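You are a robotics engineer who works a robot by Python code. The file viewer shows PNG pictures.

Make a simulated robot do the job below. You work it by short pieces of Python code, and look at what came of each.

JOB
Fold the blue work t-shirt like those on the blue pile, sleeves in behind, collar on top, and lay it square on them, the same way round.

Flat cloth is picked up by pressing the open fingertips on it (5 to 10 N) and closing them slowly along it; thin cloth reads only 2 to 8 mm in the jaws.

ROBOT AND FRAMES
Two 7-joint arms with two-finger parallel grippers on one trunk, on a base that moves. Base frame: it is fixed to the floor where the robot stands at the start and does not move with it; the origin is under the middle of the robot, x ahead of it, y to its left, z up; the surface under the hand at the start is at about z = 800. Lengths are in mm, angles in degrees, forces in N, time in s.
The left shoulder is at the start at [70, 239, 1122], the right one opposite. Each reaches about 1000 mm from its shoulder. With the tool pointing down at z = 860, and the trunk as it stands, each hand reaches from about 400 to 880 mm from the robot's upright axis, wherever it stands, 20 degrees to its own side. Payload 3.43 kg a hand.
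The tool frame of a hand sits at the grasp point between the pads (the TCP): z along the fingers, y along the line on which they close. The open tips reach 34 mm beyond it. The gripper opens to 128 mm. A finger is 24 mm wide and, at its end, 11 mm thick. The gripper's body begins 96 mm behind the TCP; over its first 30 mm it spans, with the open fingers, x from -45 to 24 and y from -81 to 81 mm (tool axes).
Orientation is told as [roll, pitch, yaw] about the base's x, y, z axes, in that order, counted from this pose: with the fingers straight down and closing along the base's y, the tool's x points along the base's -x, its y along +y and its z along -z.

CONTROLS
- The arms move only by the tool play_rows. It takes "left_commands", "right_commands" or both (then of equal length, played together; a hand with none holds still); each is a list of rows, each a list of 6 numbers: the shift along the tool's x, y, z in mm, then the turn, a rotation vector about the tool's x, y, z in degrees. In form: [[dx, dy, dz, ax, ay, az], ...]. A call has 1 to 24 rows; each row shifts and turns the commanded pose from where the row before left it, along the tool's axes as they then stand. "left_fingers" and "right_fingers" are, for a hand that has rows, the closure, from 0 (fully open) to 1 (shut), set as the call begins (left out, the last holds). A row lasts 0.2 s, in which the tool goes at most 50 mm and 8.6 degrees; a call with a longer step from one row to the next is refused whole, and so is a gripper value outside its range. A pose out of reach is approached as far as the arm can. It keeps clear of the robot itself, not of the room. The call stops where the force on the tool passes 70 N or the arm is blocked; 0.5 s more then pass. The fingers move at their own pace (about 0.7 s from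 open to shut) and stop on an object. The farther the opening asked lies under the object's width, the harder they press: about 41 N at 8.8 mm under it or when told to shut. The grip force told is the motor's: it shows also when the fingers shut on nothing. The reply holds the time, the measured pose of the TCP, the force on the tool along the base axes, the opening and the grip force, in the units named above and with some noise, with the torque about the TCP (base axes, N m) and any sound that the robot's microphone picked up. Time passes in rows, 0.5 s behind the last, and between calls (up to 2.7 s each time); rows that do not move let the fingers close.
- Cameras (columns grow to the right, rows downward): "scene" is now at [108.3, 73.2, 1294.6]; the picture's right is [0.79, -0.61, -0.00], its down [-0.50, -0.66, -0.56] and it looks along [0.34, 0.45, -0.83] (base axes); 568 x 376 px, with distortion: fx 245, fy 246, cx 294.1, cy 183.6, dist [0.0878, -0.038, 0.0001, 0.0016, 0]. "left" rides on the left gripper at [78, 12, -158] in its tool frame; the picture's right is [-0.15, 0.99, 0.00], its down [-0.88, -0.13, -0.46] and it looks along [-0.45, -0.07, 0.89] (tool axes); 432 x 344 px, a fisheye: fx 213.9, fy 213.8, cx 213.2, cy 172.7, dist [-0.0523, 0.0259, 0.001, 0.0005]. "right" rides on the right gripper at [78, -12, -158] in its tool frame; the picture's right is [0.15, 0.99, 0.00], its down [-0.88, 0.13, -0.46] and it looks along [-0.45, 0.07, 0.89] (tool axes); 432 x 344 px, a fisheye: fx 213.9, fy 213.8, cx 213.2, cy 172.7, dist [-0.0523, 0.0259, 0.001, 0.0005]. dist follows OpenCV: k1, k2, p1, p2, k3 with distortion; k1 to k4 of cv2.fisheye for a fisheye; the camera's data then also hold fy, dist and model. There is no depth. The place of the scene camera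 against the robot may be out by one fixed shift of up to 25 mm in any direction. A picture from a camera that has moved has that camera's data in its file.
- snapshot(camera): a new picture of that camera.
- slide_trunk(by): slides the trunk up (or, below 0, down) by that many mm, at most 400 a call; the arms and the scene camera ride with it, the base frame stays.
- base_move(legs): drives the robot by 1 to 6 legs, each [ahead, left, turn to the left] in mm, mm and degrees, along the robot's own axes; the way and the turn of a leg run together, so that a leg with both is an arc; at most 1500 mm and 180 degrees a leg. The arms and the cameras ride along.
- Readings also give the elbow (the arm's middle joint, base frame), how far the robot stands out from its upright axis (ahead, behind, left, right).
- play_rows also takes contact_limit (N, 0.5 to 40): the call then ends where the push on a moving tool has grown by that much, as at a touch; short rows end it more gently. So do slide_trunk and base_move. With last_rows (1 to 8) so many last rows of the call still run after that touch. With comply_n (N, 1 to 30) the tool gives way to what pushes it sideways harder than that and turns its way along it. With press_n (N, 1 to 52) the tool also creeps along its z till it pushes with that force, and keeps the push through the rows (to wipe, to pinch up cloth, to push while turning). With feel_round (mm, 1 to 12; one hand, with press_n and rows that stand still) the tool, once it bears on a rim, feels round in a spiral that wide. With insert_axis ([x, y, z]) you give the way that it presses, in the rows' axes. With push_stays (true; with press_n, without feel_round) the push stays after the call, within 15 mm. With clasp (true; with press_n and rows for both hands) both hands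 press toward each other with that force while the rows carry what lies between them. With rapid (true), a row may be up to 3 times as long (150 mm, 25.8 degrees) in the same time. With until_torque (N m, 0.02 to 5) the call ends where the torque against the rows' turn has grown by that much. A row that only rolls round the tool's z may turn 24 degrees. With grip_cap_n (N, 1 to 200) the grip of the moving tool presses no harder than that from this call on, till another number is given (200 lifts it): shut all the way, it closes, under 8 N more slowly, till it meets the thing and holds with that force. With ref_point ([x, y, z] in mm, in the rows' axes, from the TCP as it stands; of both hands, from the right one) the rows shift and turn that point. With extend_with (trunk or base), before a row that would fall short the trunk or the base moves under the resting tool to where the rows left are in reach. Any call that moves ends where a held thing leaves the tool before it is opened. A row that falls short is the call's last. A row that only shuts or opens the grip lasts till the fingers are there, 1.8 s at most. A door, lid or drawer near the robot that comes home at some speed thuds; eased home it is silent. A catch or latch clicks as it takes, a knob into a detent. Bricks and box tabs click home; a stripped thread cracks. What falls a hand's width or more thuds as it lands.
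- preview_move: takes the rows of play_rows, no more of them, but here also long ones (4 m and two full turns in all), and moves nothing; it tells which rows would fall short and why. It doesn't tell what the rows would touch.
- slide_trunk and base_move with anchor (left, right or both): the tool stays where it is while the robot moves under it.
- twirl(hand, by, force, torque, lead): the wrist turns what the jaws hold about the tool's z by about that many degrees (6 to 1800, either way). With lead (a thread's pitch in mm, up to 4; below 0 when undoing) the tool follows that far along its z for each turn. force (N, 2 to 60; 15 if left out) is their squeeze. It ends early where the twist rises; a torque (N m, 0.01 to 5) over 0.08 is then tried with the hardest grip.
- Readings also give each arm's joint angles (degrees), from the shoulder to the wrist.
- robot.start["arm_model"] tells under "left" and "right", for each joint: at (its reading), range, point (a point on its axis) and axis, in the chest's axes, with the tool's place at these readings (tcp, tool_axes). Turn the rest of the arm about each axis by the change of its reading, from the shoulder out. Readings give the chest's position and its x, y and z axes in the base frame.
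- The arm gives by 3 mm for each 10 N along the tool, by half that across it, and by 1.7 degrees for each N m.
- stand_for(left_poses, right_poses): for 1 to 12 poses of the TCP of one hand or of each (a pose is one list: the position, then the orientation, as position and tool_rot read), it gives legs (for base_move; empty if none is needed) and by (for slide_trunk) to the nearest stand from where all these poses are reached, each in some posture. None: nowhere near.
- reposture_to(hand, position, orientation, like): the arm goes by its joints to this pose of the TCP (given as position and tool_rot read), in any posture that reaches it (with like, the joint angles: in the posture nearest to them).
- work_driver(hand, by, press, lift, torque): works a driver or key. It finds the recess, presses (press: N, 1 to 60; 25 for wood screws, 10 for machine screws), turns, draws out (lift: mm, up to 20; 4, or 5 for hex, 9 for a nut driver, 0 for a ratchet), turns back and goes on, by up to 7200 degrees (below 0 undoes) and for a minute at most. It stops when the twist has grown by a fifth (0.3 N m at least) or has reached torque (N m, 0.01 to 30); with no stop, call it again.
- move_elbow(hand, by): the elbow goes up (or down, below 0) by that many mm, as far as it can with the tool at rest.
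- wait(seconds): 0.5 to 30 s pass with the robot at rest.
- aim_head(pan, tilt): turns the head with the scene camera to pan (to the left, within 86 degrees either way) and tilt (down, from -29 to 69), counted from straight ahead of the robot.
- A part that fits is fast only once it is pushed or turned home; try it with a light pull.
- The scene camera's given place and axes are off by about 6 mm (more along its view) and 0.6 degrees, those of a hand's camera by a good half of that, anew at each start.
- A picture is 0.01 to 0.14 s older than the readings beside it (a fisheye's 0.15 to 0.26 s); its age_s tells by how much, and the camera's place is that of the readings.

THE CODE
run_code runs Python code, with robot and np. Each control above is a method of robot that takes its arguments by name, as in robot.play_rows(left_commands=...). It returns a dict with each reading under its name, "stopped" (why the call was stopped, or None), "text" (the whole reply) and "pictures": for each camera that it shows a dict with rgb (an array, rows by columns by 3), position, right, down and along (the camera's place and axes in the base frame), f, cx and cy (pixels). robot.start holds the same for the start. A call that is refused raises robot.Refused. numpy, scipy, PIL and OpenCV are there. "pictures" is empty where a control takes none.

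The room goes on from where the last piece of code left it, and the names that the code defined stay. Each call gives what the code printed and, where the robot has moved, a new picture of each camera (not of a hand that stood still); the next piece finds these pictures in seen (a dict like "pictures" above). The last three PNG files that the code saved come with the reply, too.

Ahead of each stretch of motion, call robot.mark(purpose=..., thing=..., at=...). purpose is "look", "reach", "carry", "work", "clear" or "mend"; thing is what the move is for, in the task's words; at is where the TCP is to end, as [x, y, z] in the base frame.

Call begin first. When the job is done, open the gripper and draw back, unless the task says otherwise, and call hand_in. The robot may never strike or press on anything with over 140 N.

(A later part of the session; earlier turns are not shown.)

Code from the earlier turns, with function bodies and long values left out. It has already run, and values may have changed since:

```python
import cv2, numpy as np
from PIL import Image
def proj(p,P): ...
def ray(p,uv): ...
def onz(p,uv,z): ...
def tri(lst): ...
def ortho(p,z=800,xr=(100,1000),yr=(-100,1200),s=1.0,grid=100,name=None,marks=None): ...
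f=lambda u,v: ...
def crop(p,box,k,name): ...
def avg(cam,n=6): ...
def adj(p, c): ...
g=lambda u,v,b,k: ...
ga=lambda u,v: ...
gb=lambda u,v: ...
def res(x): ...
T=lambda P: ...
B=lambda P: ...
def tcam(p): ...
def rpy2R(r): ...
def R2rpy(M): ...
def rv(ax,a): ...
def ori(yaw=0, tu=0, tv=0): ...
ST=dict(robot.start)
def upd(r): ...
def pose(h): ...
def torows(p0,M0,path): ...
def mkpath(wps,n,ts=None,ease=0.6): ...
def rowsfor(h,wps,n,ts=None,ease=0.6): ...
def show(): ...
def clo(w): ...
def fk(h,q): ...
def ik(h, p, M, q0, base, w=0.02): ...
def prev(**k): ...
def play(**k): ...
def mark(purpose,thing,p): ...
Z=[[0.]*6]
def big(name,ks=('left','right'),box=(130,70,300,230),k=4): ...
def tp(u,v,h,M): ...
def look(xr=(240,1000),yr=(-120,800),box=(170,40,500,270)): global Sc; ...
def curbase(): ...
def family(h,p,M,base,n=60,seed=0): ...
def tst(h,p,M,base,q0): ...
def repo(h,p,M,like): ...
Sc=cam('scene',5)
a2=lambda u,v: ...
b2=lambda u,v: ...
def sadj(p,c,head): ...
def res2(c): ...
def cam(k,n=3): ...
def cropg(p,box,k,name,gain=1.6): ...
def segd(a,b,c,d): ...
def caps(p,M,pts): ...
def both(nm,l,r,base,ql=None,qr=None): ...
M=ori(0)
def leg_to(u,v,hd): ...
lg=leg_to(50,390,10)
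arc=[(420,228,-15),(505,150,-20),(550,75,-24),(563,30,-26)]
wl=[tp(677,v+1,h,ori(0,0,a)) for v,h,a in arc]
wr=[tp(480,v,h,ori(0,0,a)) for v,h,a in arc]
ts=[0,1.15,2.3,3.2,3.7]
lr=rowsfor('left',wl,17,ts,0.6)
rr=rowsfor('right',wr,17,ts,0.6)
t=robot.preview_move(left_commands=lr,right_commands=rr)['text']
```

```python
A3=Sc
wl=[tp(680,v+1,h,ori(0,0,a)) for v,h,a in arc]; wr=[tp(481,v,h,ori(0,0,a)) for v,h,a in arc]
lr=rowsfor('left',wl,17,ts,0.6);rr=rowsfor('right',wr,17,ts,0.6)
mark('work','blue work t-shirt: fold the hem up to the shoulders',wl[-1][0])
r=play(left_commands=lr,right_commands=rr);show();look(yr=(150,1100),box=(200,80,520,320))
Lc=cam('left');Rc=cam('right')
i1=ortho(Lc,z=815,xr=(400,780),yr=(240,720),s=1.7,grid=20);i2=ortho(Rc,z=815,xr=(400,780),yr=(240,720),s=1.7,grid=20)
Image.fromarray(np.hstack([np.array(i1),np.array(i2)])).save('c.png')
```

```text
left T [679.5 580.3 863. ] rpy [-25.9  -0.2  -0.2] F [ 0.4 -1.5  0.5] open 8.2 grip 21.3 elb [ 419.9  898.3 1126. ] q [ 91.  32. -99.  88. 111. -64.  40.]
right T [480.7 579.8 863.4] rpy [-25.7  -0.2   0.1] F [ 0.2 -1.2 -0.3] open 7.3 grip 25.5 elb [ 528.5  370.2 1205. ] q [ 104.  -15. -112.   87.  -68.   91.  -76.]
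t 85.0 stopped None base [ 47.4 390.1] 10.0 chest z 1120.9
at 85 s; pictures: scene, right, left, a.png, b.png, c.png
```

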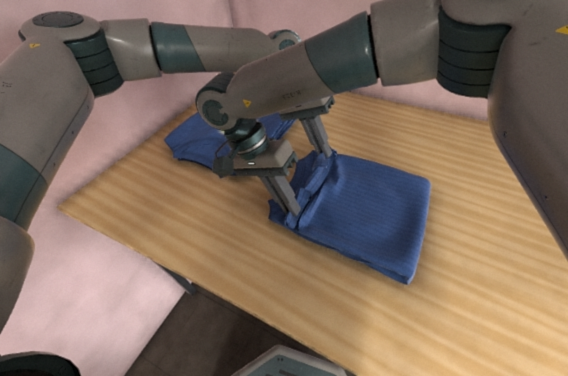

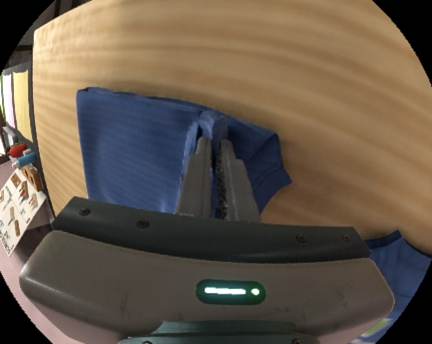

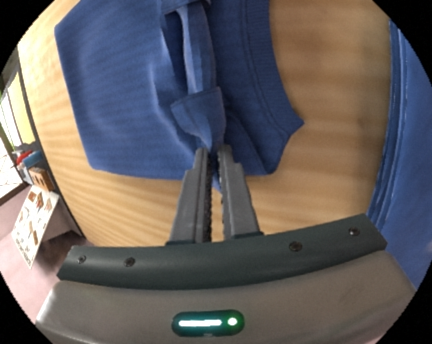

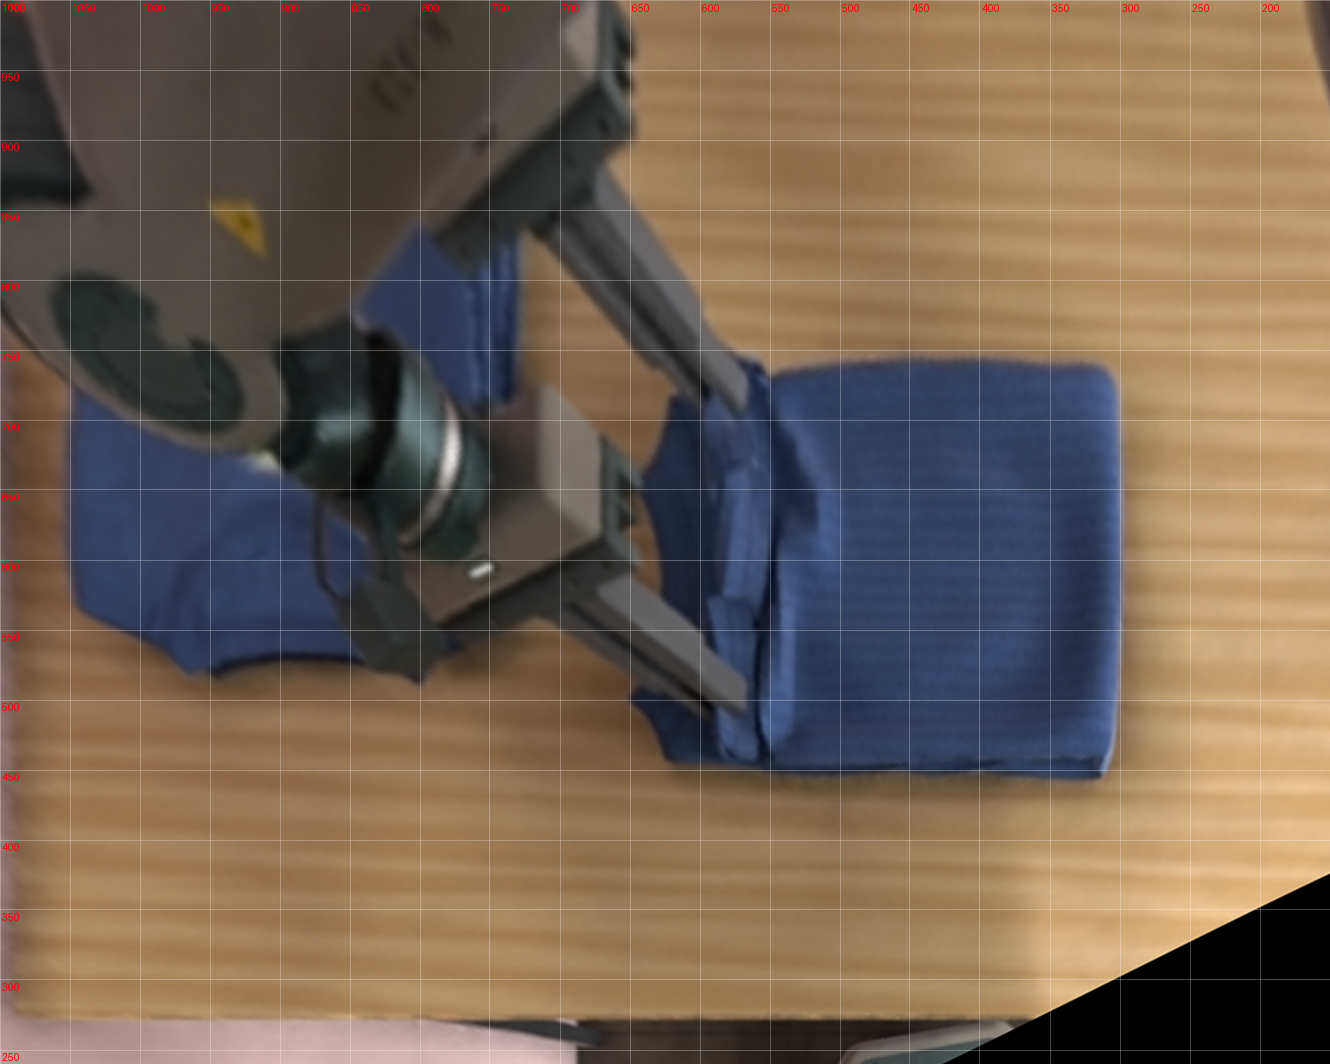

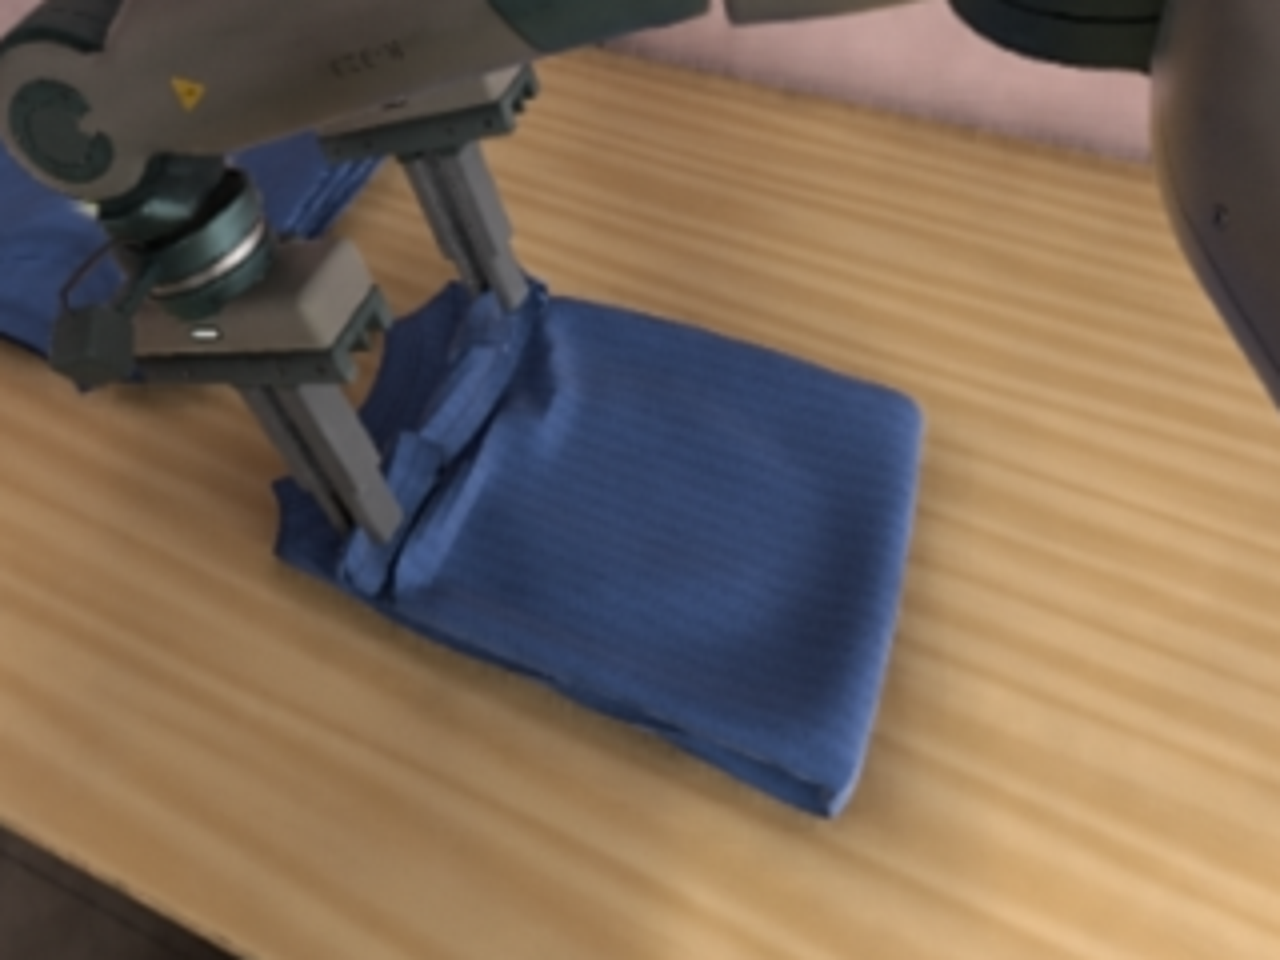

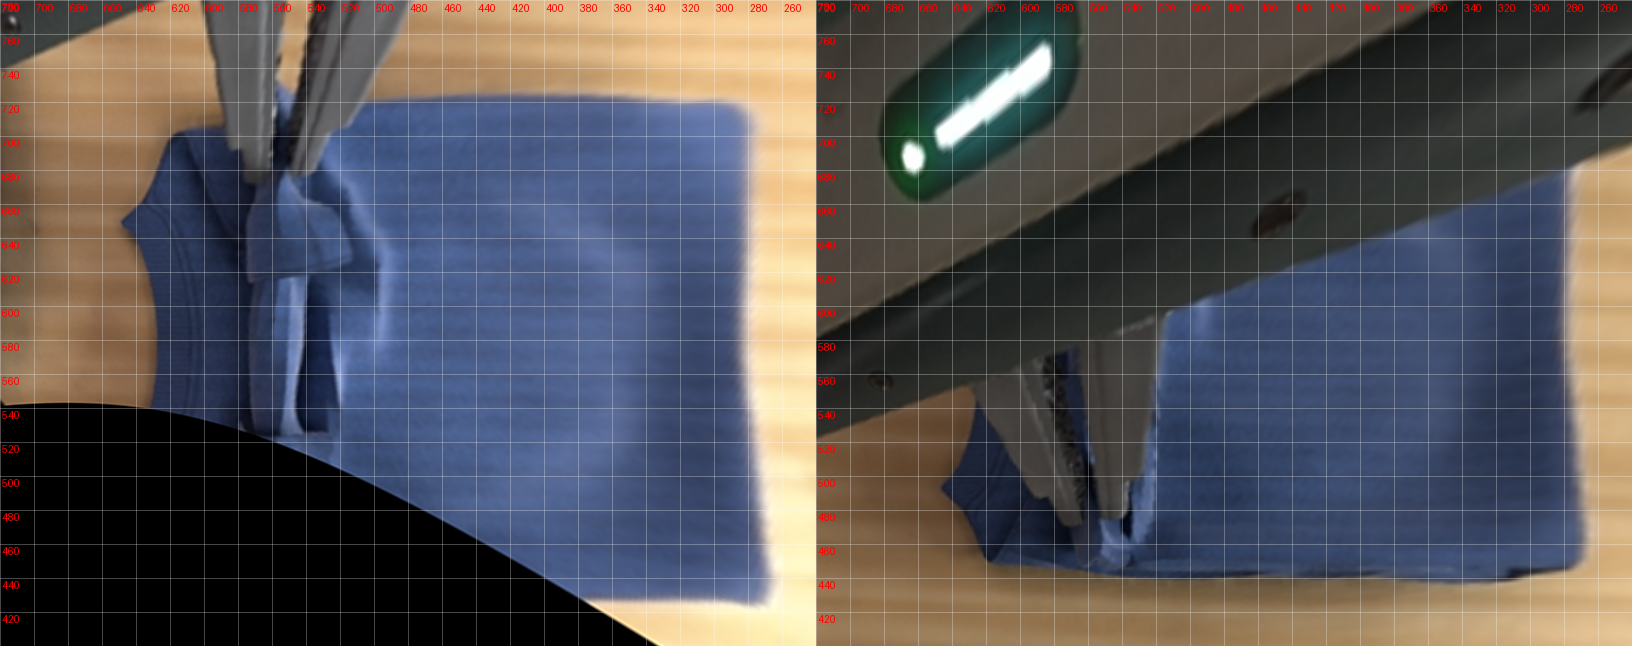

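```python
mark('work','blue work t-shirt: fold the hem up to the shoulders',[680,600,860])
r=play(left_commands=rowsfor('left',[tp(680,587,27,ori(0,0,-24))],3),right_commands=rowsfor('right',[tp(481,586,27,ori(0,0,-22))],3))
arc=[(589,26,-20),(606,17,-8),(640,12,0),(682,10,2),(686,45,2)]
wl=[tp(680,v,h,ori(0,0,a)) for v,h,a in arc]; wr=[tp(481,v,h,ori(0,0,a)) for v,h,a in arc]
ts=[0,1.2,2.2,3.2,4.3,5.1]
lr=rowsfor('left',wl,15,ts,0.2);rr=rowsfor('right',wr,15,ts,0.2)
t=robot.preview_move(left_commands=lr,right_commands=rr)['text'];print(t)
if 'every row' in t:
    mark('clear','blue work t-shirt: let go of the hem',wl[-1][0])
    r=play(left_commands=lr,right_commands=rr,left_fingers=clo(32),right_fingers=clo(32))
show();look(yr=(150,1100),box=(200,80,520,320))
def hands(z=815,xr=(400,780),yr=(240,720),s=1.7,name='c.png'):
    global Lc,Rc
    Lc=cam('left');Rc=cam('right')
    Image.fromarray(np.hstack([np.array(ortho(c,z=z,xr=xr,yr=yr,s=s,grid=20)) for c in(Lc,Rc)])).save(name)
hands()
```

```text
every row is in reach
left T [680.9 684.8 881.2] rpy [2.  0.3 0. ] F [ 0.5 -0.2 -0.7] open 32.1 grip 0.0 elb [ 422.2  884.5 1191. ] q [ 102.   29. -110.   88.  100.  -78.   45.]
right T [481.4 684.2 881.4] rpy [ 2.2  0.4 -0.3] F [-0.5 -0.4 -0.6] open 32.3 grip 0.0 elb [ 539.7  350.5 1201. ] q [ 102.  -11. -103.   88.  -78.   73.  -73.]
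t 90.1 stopped None base [ 47.4 390.1] 10.0 chest z 1121.0
at 90 s; pictures: scene, right, left, a.png, b.png, c.png
```

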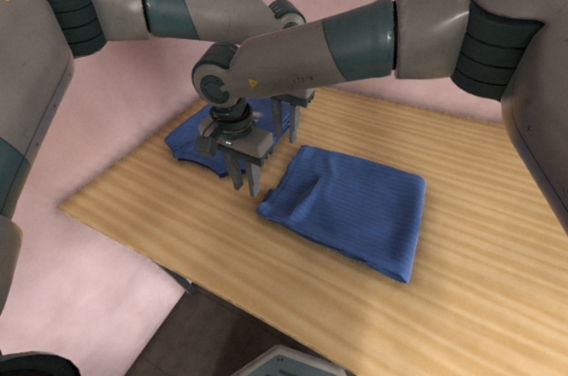

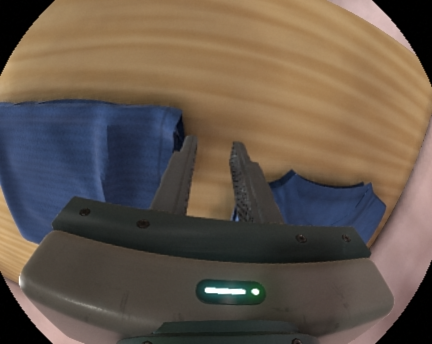

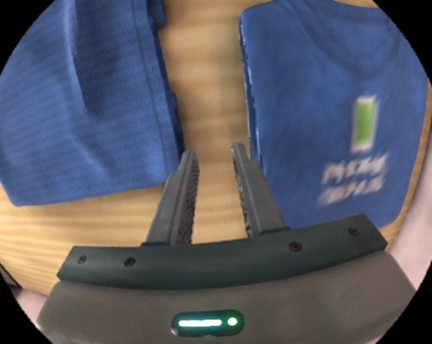

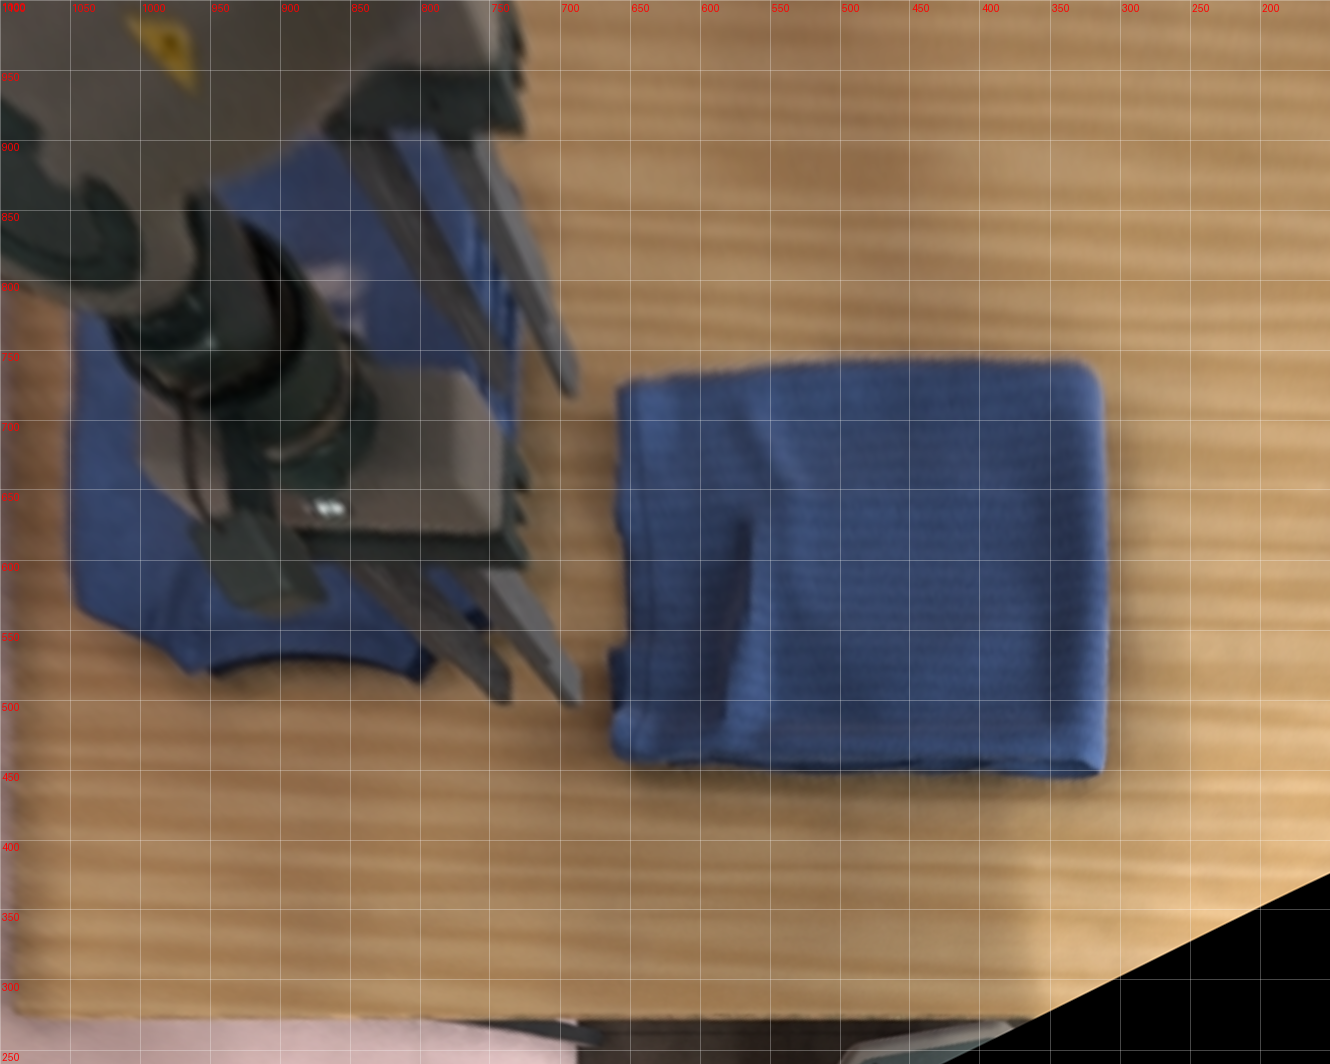

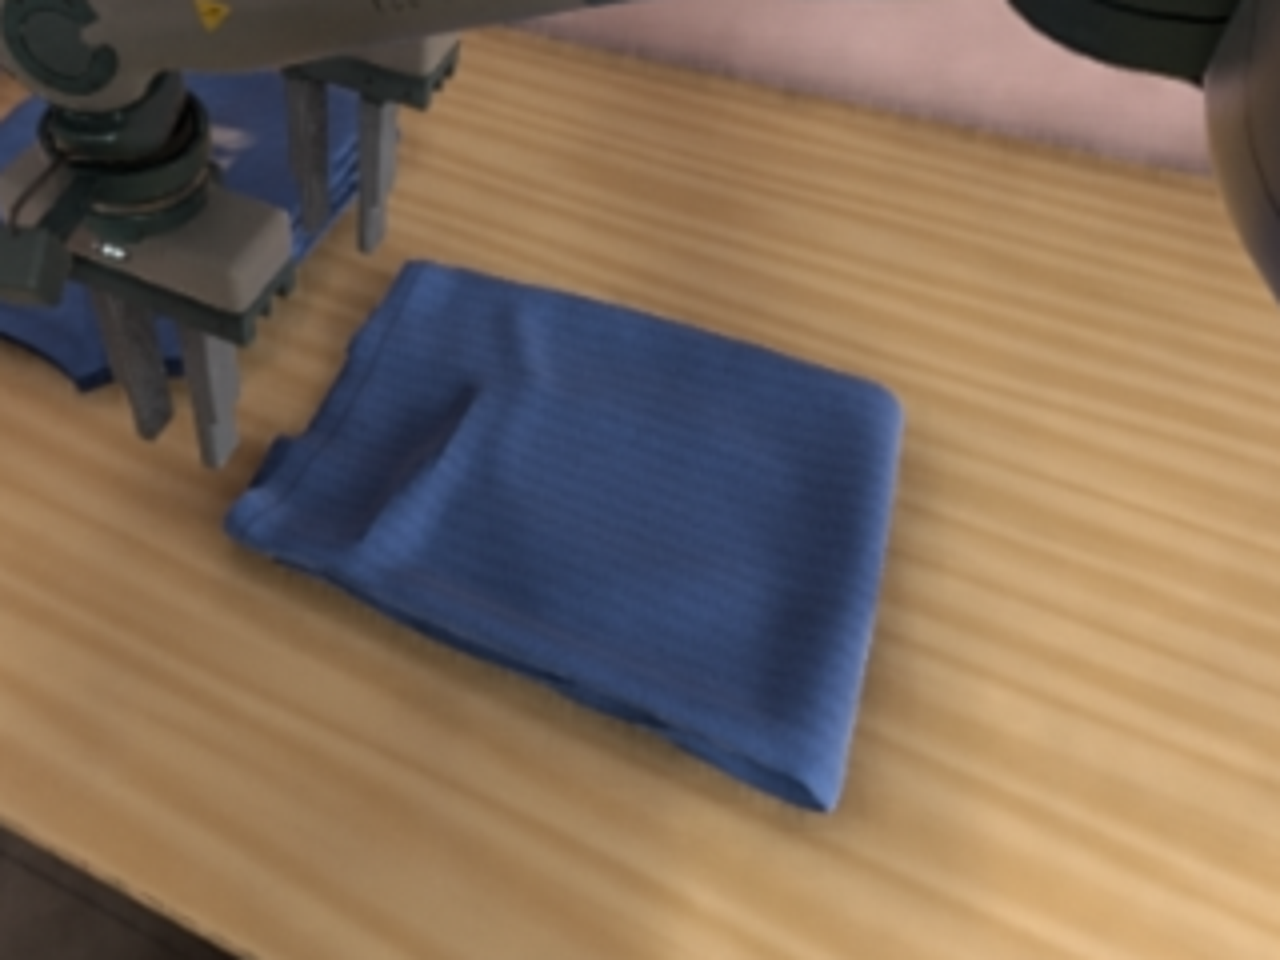

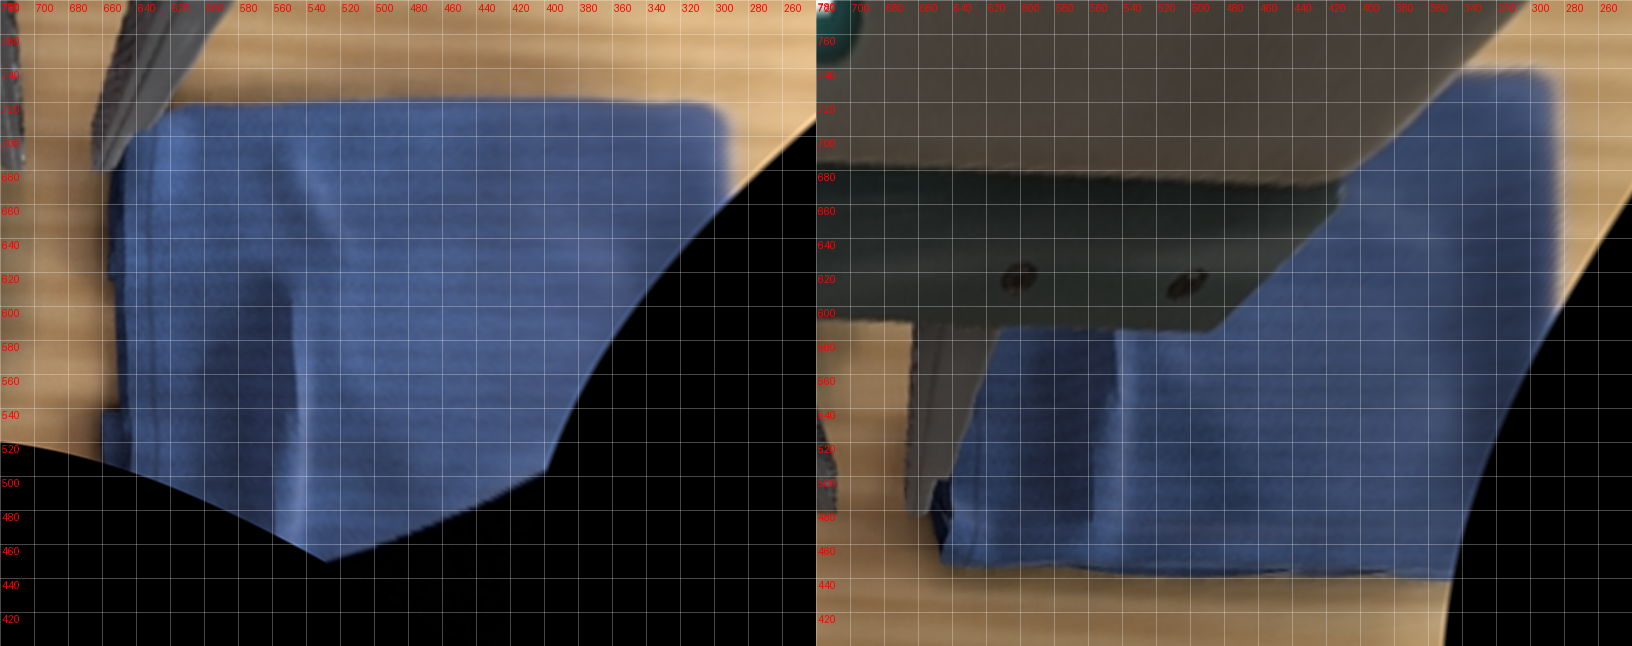

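```python
Lpile=Lc
print('wall',[onz(A3,g(u,v,(100,40),4),801) for u,v in[(565,115),(300,310),(100,460)]])
def simpath(seq,ql,qr,verbose=False):
    worst=0;ev=0;mg=999;out=[]
    for l,r,b in seq:
        ql,el,pl=ik('left',l[0],l[1],np.array(ql,float),b,w=0.05);qr,er,pr=ik('right',r[0],r[1],np.array(qr,float),b,w=0.05)
        worst=max(worst,el,er);ev=max(ev,pl[3][1])
        if verbose:
            gap=min(segd(x[0],x[1],y[0],y[1])-x[2]-y[2] for x in caps(*l,pl) for y in caps(*r,pr))
            print(np.round(l[0]),np.round(ql),round(el),'elb',np.round(pl[3]),'|',np.round(qr),round(er),np.round(pr[3]),'gap',round(gap))
    return worst,ev,ql,qr
LEAN=12
def pair(u,v,h,yaw,tilt=0,half=95):
    # packet frame: at yaw 0 the hands stand along u; tilt<0: fingers point to the collar-half side
    Rz=rv([0,0,1],yaw); M=Rz@ori(0,-LEAN,tilt); d=Rz@[half,0,0]
    return tp(u-d[0],v-d[1],h,M),tp(u+d[0],v+d[1],h,M)
b0=curbase()
for b in [(200,400,20,1250),(220,380,15,1250),(220,420,20,1250),(200,400,20,1121),(230,380,25,1200),(230,340,25,1200),(180,430,20,1200)]:
    seq=[(*pair(490,872,400,-90,-25),b),(*pair(590,872,320,-90,-22),b),(*pair(690,872,230,-90,-15),b),(*pair(780,872,130,-90,-8),b),(*pair(842,872,55,-90,0),b),(*pair(900,872,55,-90,15),b)]
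    print(b);simpath(seq,[115,35,-110,100,110,-85,-50],[110,10,-95,90,-70,85,0],True)
```

```text
wall [array([1054.1, 1088.9,  801. ]), array([ 672. , 1100.3,  801. ]), array([ 472.9, 1099.9,  801. ])]
(200, 400, 20, 1250)
[ 504.  960. 1233.] [ 138.   50. -129.  104.  116. -112.  -71.] 0 elb [ 279. 1011. 1458.] | [110.  -5. -84.  85. -52.  75.  23.] 0 [ 697.  399. 1398.] gap 36
[ 602.  960. 1153.] [ 125.   41. -128.   92.  112. -101.  -73.] 0 elb [ 367.  992. 1430.] | [103.  -2. -90.  79. -58.  76.  11.] 0 [ 722.  385. 1347.] gap 36
[ 699.  960. 1065.] [ 113.   34. -127.   79.  107.  -89.  -75.] 0 elb [ 438.  968. 1380.] | [ 97.  -2. -96.  70. -66.  74.  -0.] 0 [ 731.  384. 1303.] gap 36
[785. 960. 965.] [ 101.   26. -126.   63.  104.  -78.  -78.] 0 elb [ 499.  933. 1308.] | [  90.   -4. -102.   57.  -73.   70.  -12.] 0 [ 727.  399. 1247.] gap 36
[842. 960. 891.] [  92.   20. -125.   51.  102.  -67.  -81.] 0 elb [ 528.  905. 1247.] | [  85.   -7. -106.   46.  -79.   64.  -19.] 0 [ 713.  419. 1203.] gap 36
[891. 960. 890.] [  91.   22. -124.   54.   95.  -52.  -73.] 0 elb [ 521.  914. 1245.] | [  87.   -7. -113.   48.  -90.   56.  -12.] 0 [ 713.  421. 1214.] gap 36
(220, 380, 15, 1250)
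[ 504.  960. 1233.] [ 151.   57. -143.  108.  115. -112.  -73.] 0 elb [ 276. 1000. 1458.] | [110. -14. -83.  78. -52.  77.  21.] 0 [ 682.  396. 1395.] gap 36
[ 602.  960. 1153.] [ 135.   49. -140.   98.  112.  -99.  -74.] 0 elb [ 368.  984. 1444.] | [103. -12. -89.  71. -58.  77.   9.] 0 [ 707.  384. 1344.] gap 36
[ 699.  960. 1065.] [ 121.   42. -138.   87.  108.  -85.  -75.] 0 elb [ 445.  964. 1403.] | [ 97. -12. -96.  62. -65.  76.  -3.] 0 [ 715.  386. 1299.] gap 36
[785. 960. 965.] [ 107.   35. -135.   72.  106.  -73.  -76.] 0 elb [ 511.  937. 1337.] | [  89.  -15. -102.   47.  -71.   72.  -15.] 0 [ 706.  405. 1241.] gap 36
[842. 960. 891.] [  97.   30. -133.   62.  104.  -62.  -77.] 0 elb [ 543.  916. 1279.] | [  83.  -19. -106.   32.  -77.   66.  -25.] 0 [ 682.  432. 1193.] gap 36
[891. 960. 890.] [  97.   32. -133.   65.   96.  -47.  -68.] 0 elb [ 536.  924. 1276.] | [  84.  -19. -113.   36.  -86.   57.  -18.] 0 [ 685.  429. 1200.] gap 36
(220, 420, 20, 1250)
[ 504.  960. 1233.] [ 139.   51. -128.  109.  118. -112.  -67.] 0 elb [ 287. 1034. 1459.] | [111.  -3. -84.  91. -52.  72.  27.] 0 [ 721.  406. 1406.] gap 36
[ 602.  960. 1153.] [ 126.   43. -128.   98.  112. -101.  -69.] 0 elb [ 375. 1016. 1434.] | [104.   0. -90.  86. -58.  73.  15.] 0 [ 748.  388. 1354.] gap 36
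[ 699.  960. 1065.] [ 115.   35. -127.   86.  107.  -89.  -70.] 0 elb [ 446.  995. 1387.] | [ 98.   1. -97.  78. -66.  72.   4.] 0 [ 760.  383. 1310.] gap 36
[785. 960. 965.] [ 103.   28. -126.   71.  102.  -77.  -72.] 0 elb [ 507.  964. 1319.] | [  91.    0. -103.   67.  -74.   68.   -6.] 0 [ 760.  393. 1255.] gap 36
[842. 960. 891.] [  94.   23. -125.   61.   99.  -66.  -73.] 0 elb [ 536.  940. 1262.] | [  86.   -2. -108.   57.  -81.   62.  -11.] 0 [ 751.  409. 1215.] gap 36
[891. 960. 890.] [  93.   25. -125.   63.   90.  -52.  -65.] 0 elb [ 529.  948. 1258.] | [  89.   -3. -114.   59.  -94.   55.   -4.] 0 [ 750.  414. 1228.] gap 36
(200, 400, 20, 1121)
[ 504.  960. 1233.] [ 155.   38. -144.   92.  126. -112.  -85.] 10 elb [ 259.  938. 1429.] | [120.  -8. -78.  70. -44.  87.  20.] 0 [ 657.  405. 1335.] gap 32
[ 602.  960. 1153.] [ 141.   32. -143.   83.  125. -104.  -86.] 0 elb [ 353.  928. 1399.] | [112.  -5. -84.  68. -50.  87.  10.] 0 [ 693.  393. 1287.] gap 36
[ 699.  960. 1065.] [ 129.   27. -141.   74.  122.  -92.  -85.] 0 elb [ 426.  919. 1350.] | [106.  -3. -90.  64. -59.  85.  -1.] 0 [ 713.  389. 1243.] gap 36
[785. 960. 965.] [ 116.   22. -139.   63.  120.  -80.  -85.] 0 elb [ 490.  904. 1281.] | [100.  -4. -97.  56. -68.  79. -11.] 0 [ 723.  396. 1190.] gap 36
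[842. 960. 891.] [ 108.   19. -138.   56.  118.  -69.  -84.] 0 elb [ 521.  893. 1226.] | [  95.   -5. -102.   51.  -75.   72.  -16.] 0 [ 722.  406. 1151.] gap 36
[891. 960. 890.] [ 108.   20. -138.   59.  113.  -54.  -77.] 0 elb [ 513.  903. 1226.] | [  97.   -5. -108.   54.  -86.   65.  -12.] 0 [ 722.  405. 1163.] gap 36
(230, 380, 25, 1200)
[ 504.  960. 1233.] [ 143.   44. -133.   98.  119. -112.  -80.] 0 elb [ 268.  966. 1451.] | [115.  -4. -83.  83. -49.  76.  27.] 0 [ 718.  409. 1382.] gap 36
[ 602.  960. 1153.] [ 130.   36. -132.   89.  116. -102.  -80.] 0 elb [ 358.  955. 1421.] | [108.   0. -88.  81. -55.  77.  17.] 0 [ 752.  391. 1331.] gap 36
[ 699.  960. 1065.] [ 119.   29. -130.   78.  112.  -90.  -80.] 0 elb [ 432.  940. 1369.] | [102.   2. -95.  75. -64.  75.   7.] 0 [ 770.  383. 1288.] gap 36
[785. 960. 965.] [ 106.   22. -129.   64.  109.  -79.  -82.] 0 elb [ 495.  915. 1297.] | [  95.    2. -101.   67.  -72.   70.   -3.] 0 [ 776.  388. 1235.] gap 36
[842. 960. 891.] [  98.   18. -128.   53.  106.  -68.  -83.] 0 elb [ 525.  895. 1238.] | [  91.    0. -107.   60.  -79.   64.   -7.] 0 [ 771.  399. 1196.] gap 36
[891. 960. 890.] [  97.   19. -127.   57.  100.  -53.  -76.] 0 elb [ 517.  905. 1235.] | [  93.   -1. -113.   62.  -92.   59.   -1.] 0 [ 768.  404. 1211.] gap 36
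(230, 340, 25, 1200)
[ 504.  960. 1233.] [ 143.   44. -136.   93.  116. -112.  -86.] 0 elb [ 264.  930. 1447.] | [114.  -9. -82.  74. -50.  79.  24.] 0 [ 696.  404. 1373.] gap 36
[ 602.  960. 1153.] [ 130.   37. -134.   84.  114. -102.  -86.] 0 elb [ 354.  920. 1415.] | [107.  -6. -88.  71. -56.  79.  14.] 0 [ 731.  388. 1324.] gap 36
[ 699.  960. 1065.] [ 118.   30. -132.   72.  111.  -90.  -86.] 0 elb [ 429.  905. 1363.] | [101.  -4. -95.  65. -63.  77.   4.] 0 [ 748.  383. 1280.] gap 36
[785. 960. 965.] [ 105.   22. -130.   57.  110.  -79.  -88.] 0 elb [ 494.  879. 1288.] | [  94.   -5. -101.   55.  -71.   73.   -7.] 0 [ 751.  391. 1226.] gap 36
[842. 960. 891.] [  96.   18. -128.   46.  109.  -69.  -90.] 0 elb [ 525.  856. 1225.] | [  89.   -7. -106.   47.  -77.   67.  -13.] 0 [ 742.  404. 1185.] gap 36
[891. 960. 890.] [  96.   20. -127.   50.  104.  -53.  -84.] 0 elb [ 515.  868. 1224.] | [  91.   -7. -112.   49.  -88.   60.   -7.] 0 [ 741.  406. 1197.] gap 36
(180, 430, 20, 1200)
[ 504.  960. 1233.] [ 143.   42. -132.   99.  123. -112.  -72.] 0 elb [ 277. 1005. 1454.] | [113.  -1. -82.  84. -48.  79.  21.] 0 [ 681.  399. 1375.] gap 36
[ 602.  960. 1153.] [ 130.   35. -131.   88.  118. -102.  -74.] 0 elb [ 364.  987. 1421.] | [107.   2. -88.  79. -54.  80.  10.] 0 [ 707.  386. 1325.] gap 36
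[ 699.  960. 1065.] [ 118.   28. -130.   76.  114.  -91.  -76.] 0 elb [ 435.  966. 1368.] | [101.   2. -94.  72. -63.  78.  -1.] 0 [ 720.  385. 1280.] gap 36
[785. 960. 965.] [ 106.   21. -129.   61.  110.  -80.  -79.] 0 elb [ 495.  935. 1294.] | [  94.    1. -100.   61.  -71.   73.  -12.] 0 [ 722.  398. 1226.] gap 36
[842. 960. 891.] [  97.   17. -129.   50.  108.  -69.  -80.] 0 elb [ 523.  911. 1234.] | [  89.   -2. -104.   52.  -78.   67.  -18.] 0 [ 715.  414. 1186.] gap 36
[891. 960. 890.] [  97.   18. -128.   54.  102.  -54.  -73.] 0 elb [ 516.  922. 1233.] | [  91.   -2. -110.   55.  -90.   59.  -12.] 0 [ 714.  415. 1197.] gap 36
at 90 s; pictures: none, as the robot has not moved
```

```python
pl,pr=pair(579,328,55,0,0)
wl=[tp(672,670,70,ori(0)),tp(600,590,80,ori(0,-5)),tp(500,440,75,ori(0,-10)),pl]
wr=[tp(490,570,70,ori(0)),tp(570,380,80,ori(0,-5)),tp(668,330,70,ori(0,-11)),pr]
ts=[0,1,2.2,3.4,4.4]
PL=mkpath([pose('left')]+wl,22,ts,0.5);PR=mkpath([pose('right')]+wr,22,ts,0.5)
simpath([(a,b,b0) for a,b in list(zip(PL,PR))[1::2]],ST['left_joint angles'],ST['right_joint angles'],True)
lr=torows(*pose('left'),PL);rr=torows(*pose('right'),PR)
print(robot.preview_move(left_commands=lr,right_commands=rr)['text'])
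```

```text
[680. 684. 889.] [ 102.   29. -109.   86.  101.  -79.   44.] 0 elb [ 420.  882. 1192.] | [ 103.   -9. -104.   91.  -77.   73.  -73.] 0 [ 545.  330. 1207.] gap 44
[677. 679. 899.] [ 102.   30. -109.   87.  101.  -79.   44.] 0 elb [ 418.  883. 1196.] | [ 104.   -4. -104.   97.  -77.   73.  -72.] 0 [ 555.  298. 1220.] gap 50
[672. 670. 907.] [ 103.   30. -108.   88.  102.  -79.   45.] 0 elb [ 417.  884. 1200.] | [ 106.    2. -104.  105.  -77.   73.  -71.] 0 [ 564.  252. 1232.] gap 50
[654. 649. 912.] [ 104.   29. -108.   91.  104.  -80.   49.] 0 elb [ 420.  878. 1206.] | [ 106.   13. -105.  112.  -77.   74.  -76.] 0 [ 573.  169. 1234.] gap 63
[621. 612. 916.] [ 105.   27. -107.   96.  105.  -80.   55.] 0 elb [ 425.  868. 1214.] | [ 106.   26. -106.  114.  -76.   76.  -86.] 0 [ 565.   77. 1227.] gap 41
[583. 564. 916.] [ 105.   24. -107.  102.  107.  -80.   63.] 0 elb [ 436.  848. 1220.] | [ 105.   31. -107.  109.  -73.   79.  -97.] 0 [ 558.   38. 1215.] gap 15
[535. 501. 914.] [ 105.   18. -106.  107.  109.  -78.   73.] 0 elb [ 454.  809. 1226.] | [ 104.   32. -107.   98.  -71.   82. -108.] 0 [ 559.   31. 1201.] gap 49
[506. 440. 911.] [ 105.   11. -105.  107.  111.  -76.   80.] 0 elb [ 473.  760. 1226.] | [ 102.   31. -107.   91.  -70.   84. -114.] 0 [ 562.   36. 1192.] gap 57
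[497. 393. 905.] [ 104.    5. -104.  104.  112.  -76.   83.] 0 elb [ 486.  716. 1221.] | [ 101.   31. -107.   90.  -70.   84. -115.] 0 [ 563.   37. 1188.] gap 50
[492. 355. 897.] [ 103.    0. -104.  101.  113.  -75.   84.] 0 elb [ 493.  679. 1213.] | [ 101.   31. -107.   89.  -70.   84. -116.] 0 [ 564.   38. 1184.] gap 39
[491. 328. 891.] [ 102.   -3. -103.   98.  113.  -75.   85.] 0 elb [ 496.  653. 1206.] | [ 100.   31. -107.   89.  -70.   84. -116.] 0 [ 565.   39. 1181.] gap 36
every row is in reach
at 90 s; pictures: scene
```

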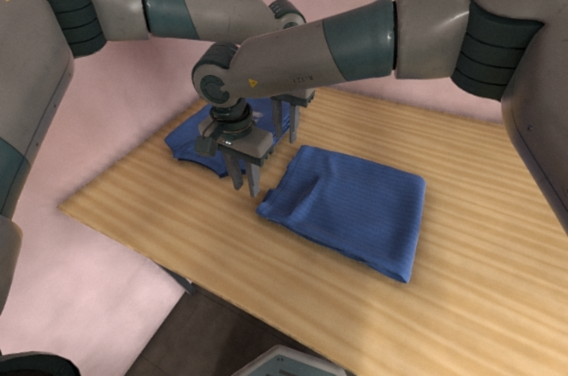

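```python
wl=[tp(676,678,68,ori(0)),tp(620,630,80,ori(0,-4)),tp(495,480,75,ori(0,-10)),pl]
wr=[tp(490,560,70,ori(0)),tp(575,370,80,ori(0,-5)),tp(670,329,68,ori(0,-11)),pr]
PL=mkpath([pose('left')]+wl,22,ts,0.5);PR=mkpath([pose('right')]+wr,22,ts,0.5)
lr=torows(*pose('left'),PL);rr=torows(*pose('right'),PR)
t=robot.preview_move(left_commands=lr,right_commands=rr)['text'];print(t)
if 'every row' in t:
    mark('reach','blue work t-shirt: its fold',pl[0])
    r=play(left_commands=lr,right_commands=rr,left_fingers=clo(46),right_fingers=clo(46));show()
    look(yr=(150,1100),box=(200,80,520,320));hands(z=816,yr=(240,520),s=2.4)
```

```text
every row is in reach
Traceback (most recent call last):
  File "code39", line 9, in <module>
    r=play(left_commands=lr,right_commands=rr,left_fingers=clo(46),right_fingers=clo(46));show()
  File "code6", line 3, in play
    r=upd(robot.play_rows(**k));
          ~~~~~~~~~~~~~~~^^^^^
Refused: row 9 steps farther than a row can; nothing moved
at 90 s; pictures: scene
```

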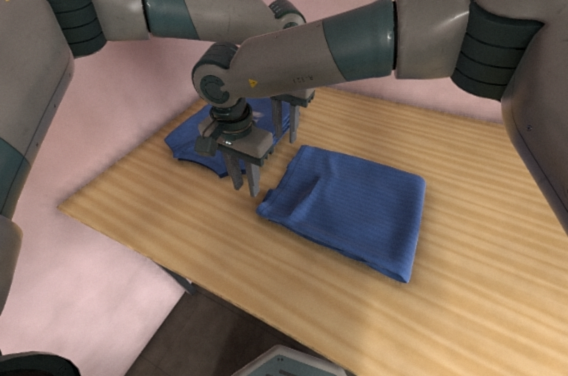

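```python
PL=mkpath([pose('left')]+wl,24,ts,0.1);PR=mkpath([pose('right')]+wr,24,ts,0.1)
lr=torows(*pose('left'),PL);rr=torows(*pose('right'),PR)
print(np.linalg.norm(np.array(lr)[:,:3],axis=1).max(),np.linalg.norm(np.array(rr)[:,:3],axis=1).max())
t=robot.preview_move(left_commands=lr,right_commands=rr)['text'];print(t)
if 'every row' in t:
    mark('reach','blue work t-shirt: its fold',pl[0])
    r=play(left_commands=lr,right_commands=rr,left_fingers=clo(46),right_fingers=clo(46));show()
    look(yr=(150,1100),box=(200,80,520,320));hands(z=816,yr=(240,520),s=2.4)
```

```text
36.22045964481874 39.691610801740715
every row is in reach
left T [489.5 328.2 889.6] rpy [ 0.3 11.8 -0.2] F [ 0.4 -0.1 -0.3] open 46.2 grip 0.1 elb [ 497.6  652.8 1209. ] q [ 103.   -4. -104.   99.  113.  -75.   86.]
right T [682.  327.8 891.6] rpy [-0.1 11.6  0.1] F [-1.  -1.  -0.3] open 46.4 grip 0.1 elb [ 564.1   37.5 1186. ] q [ 101.   31. -107.   91.  -70.   84. -115.]
t 96.3 stopped None base [ 47.4 390.1] 10.0 chest z 1120.9
at 96 s; pictures: scene, right, left, a.png, b.png, c.png
```

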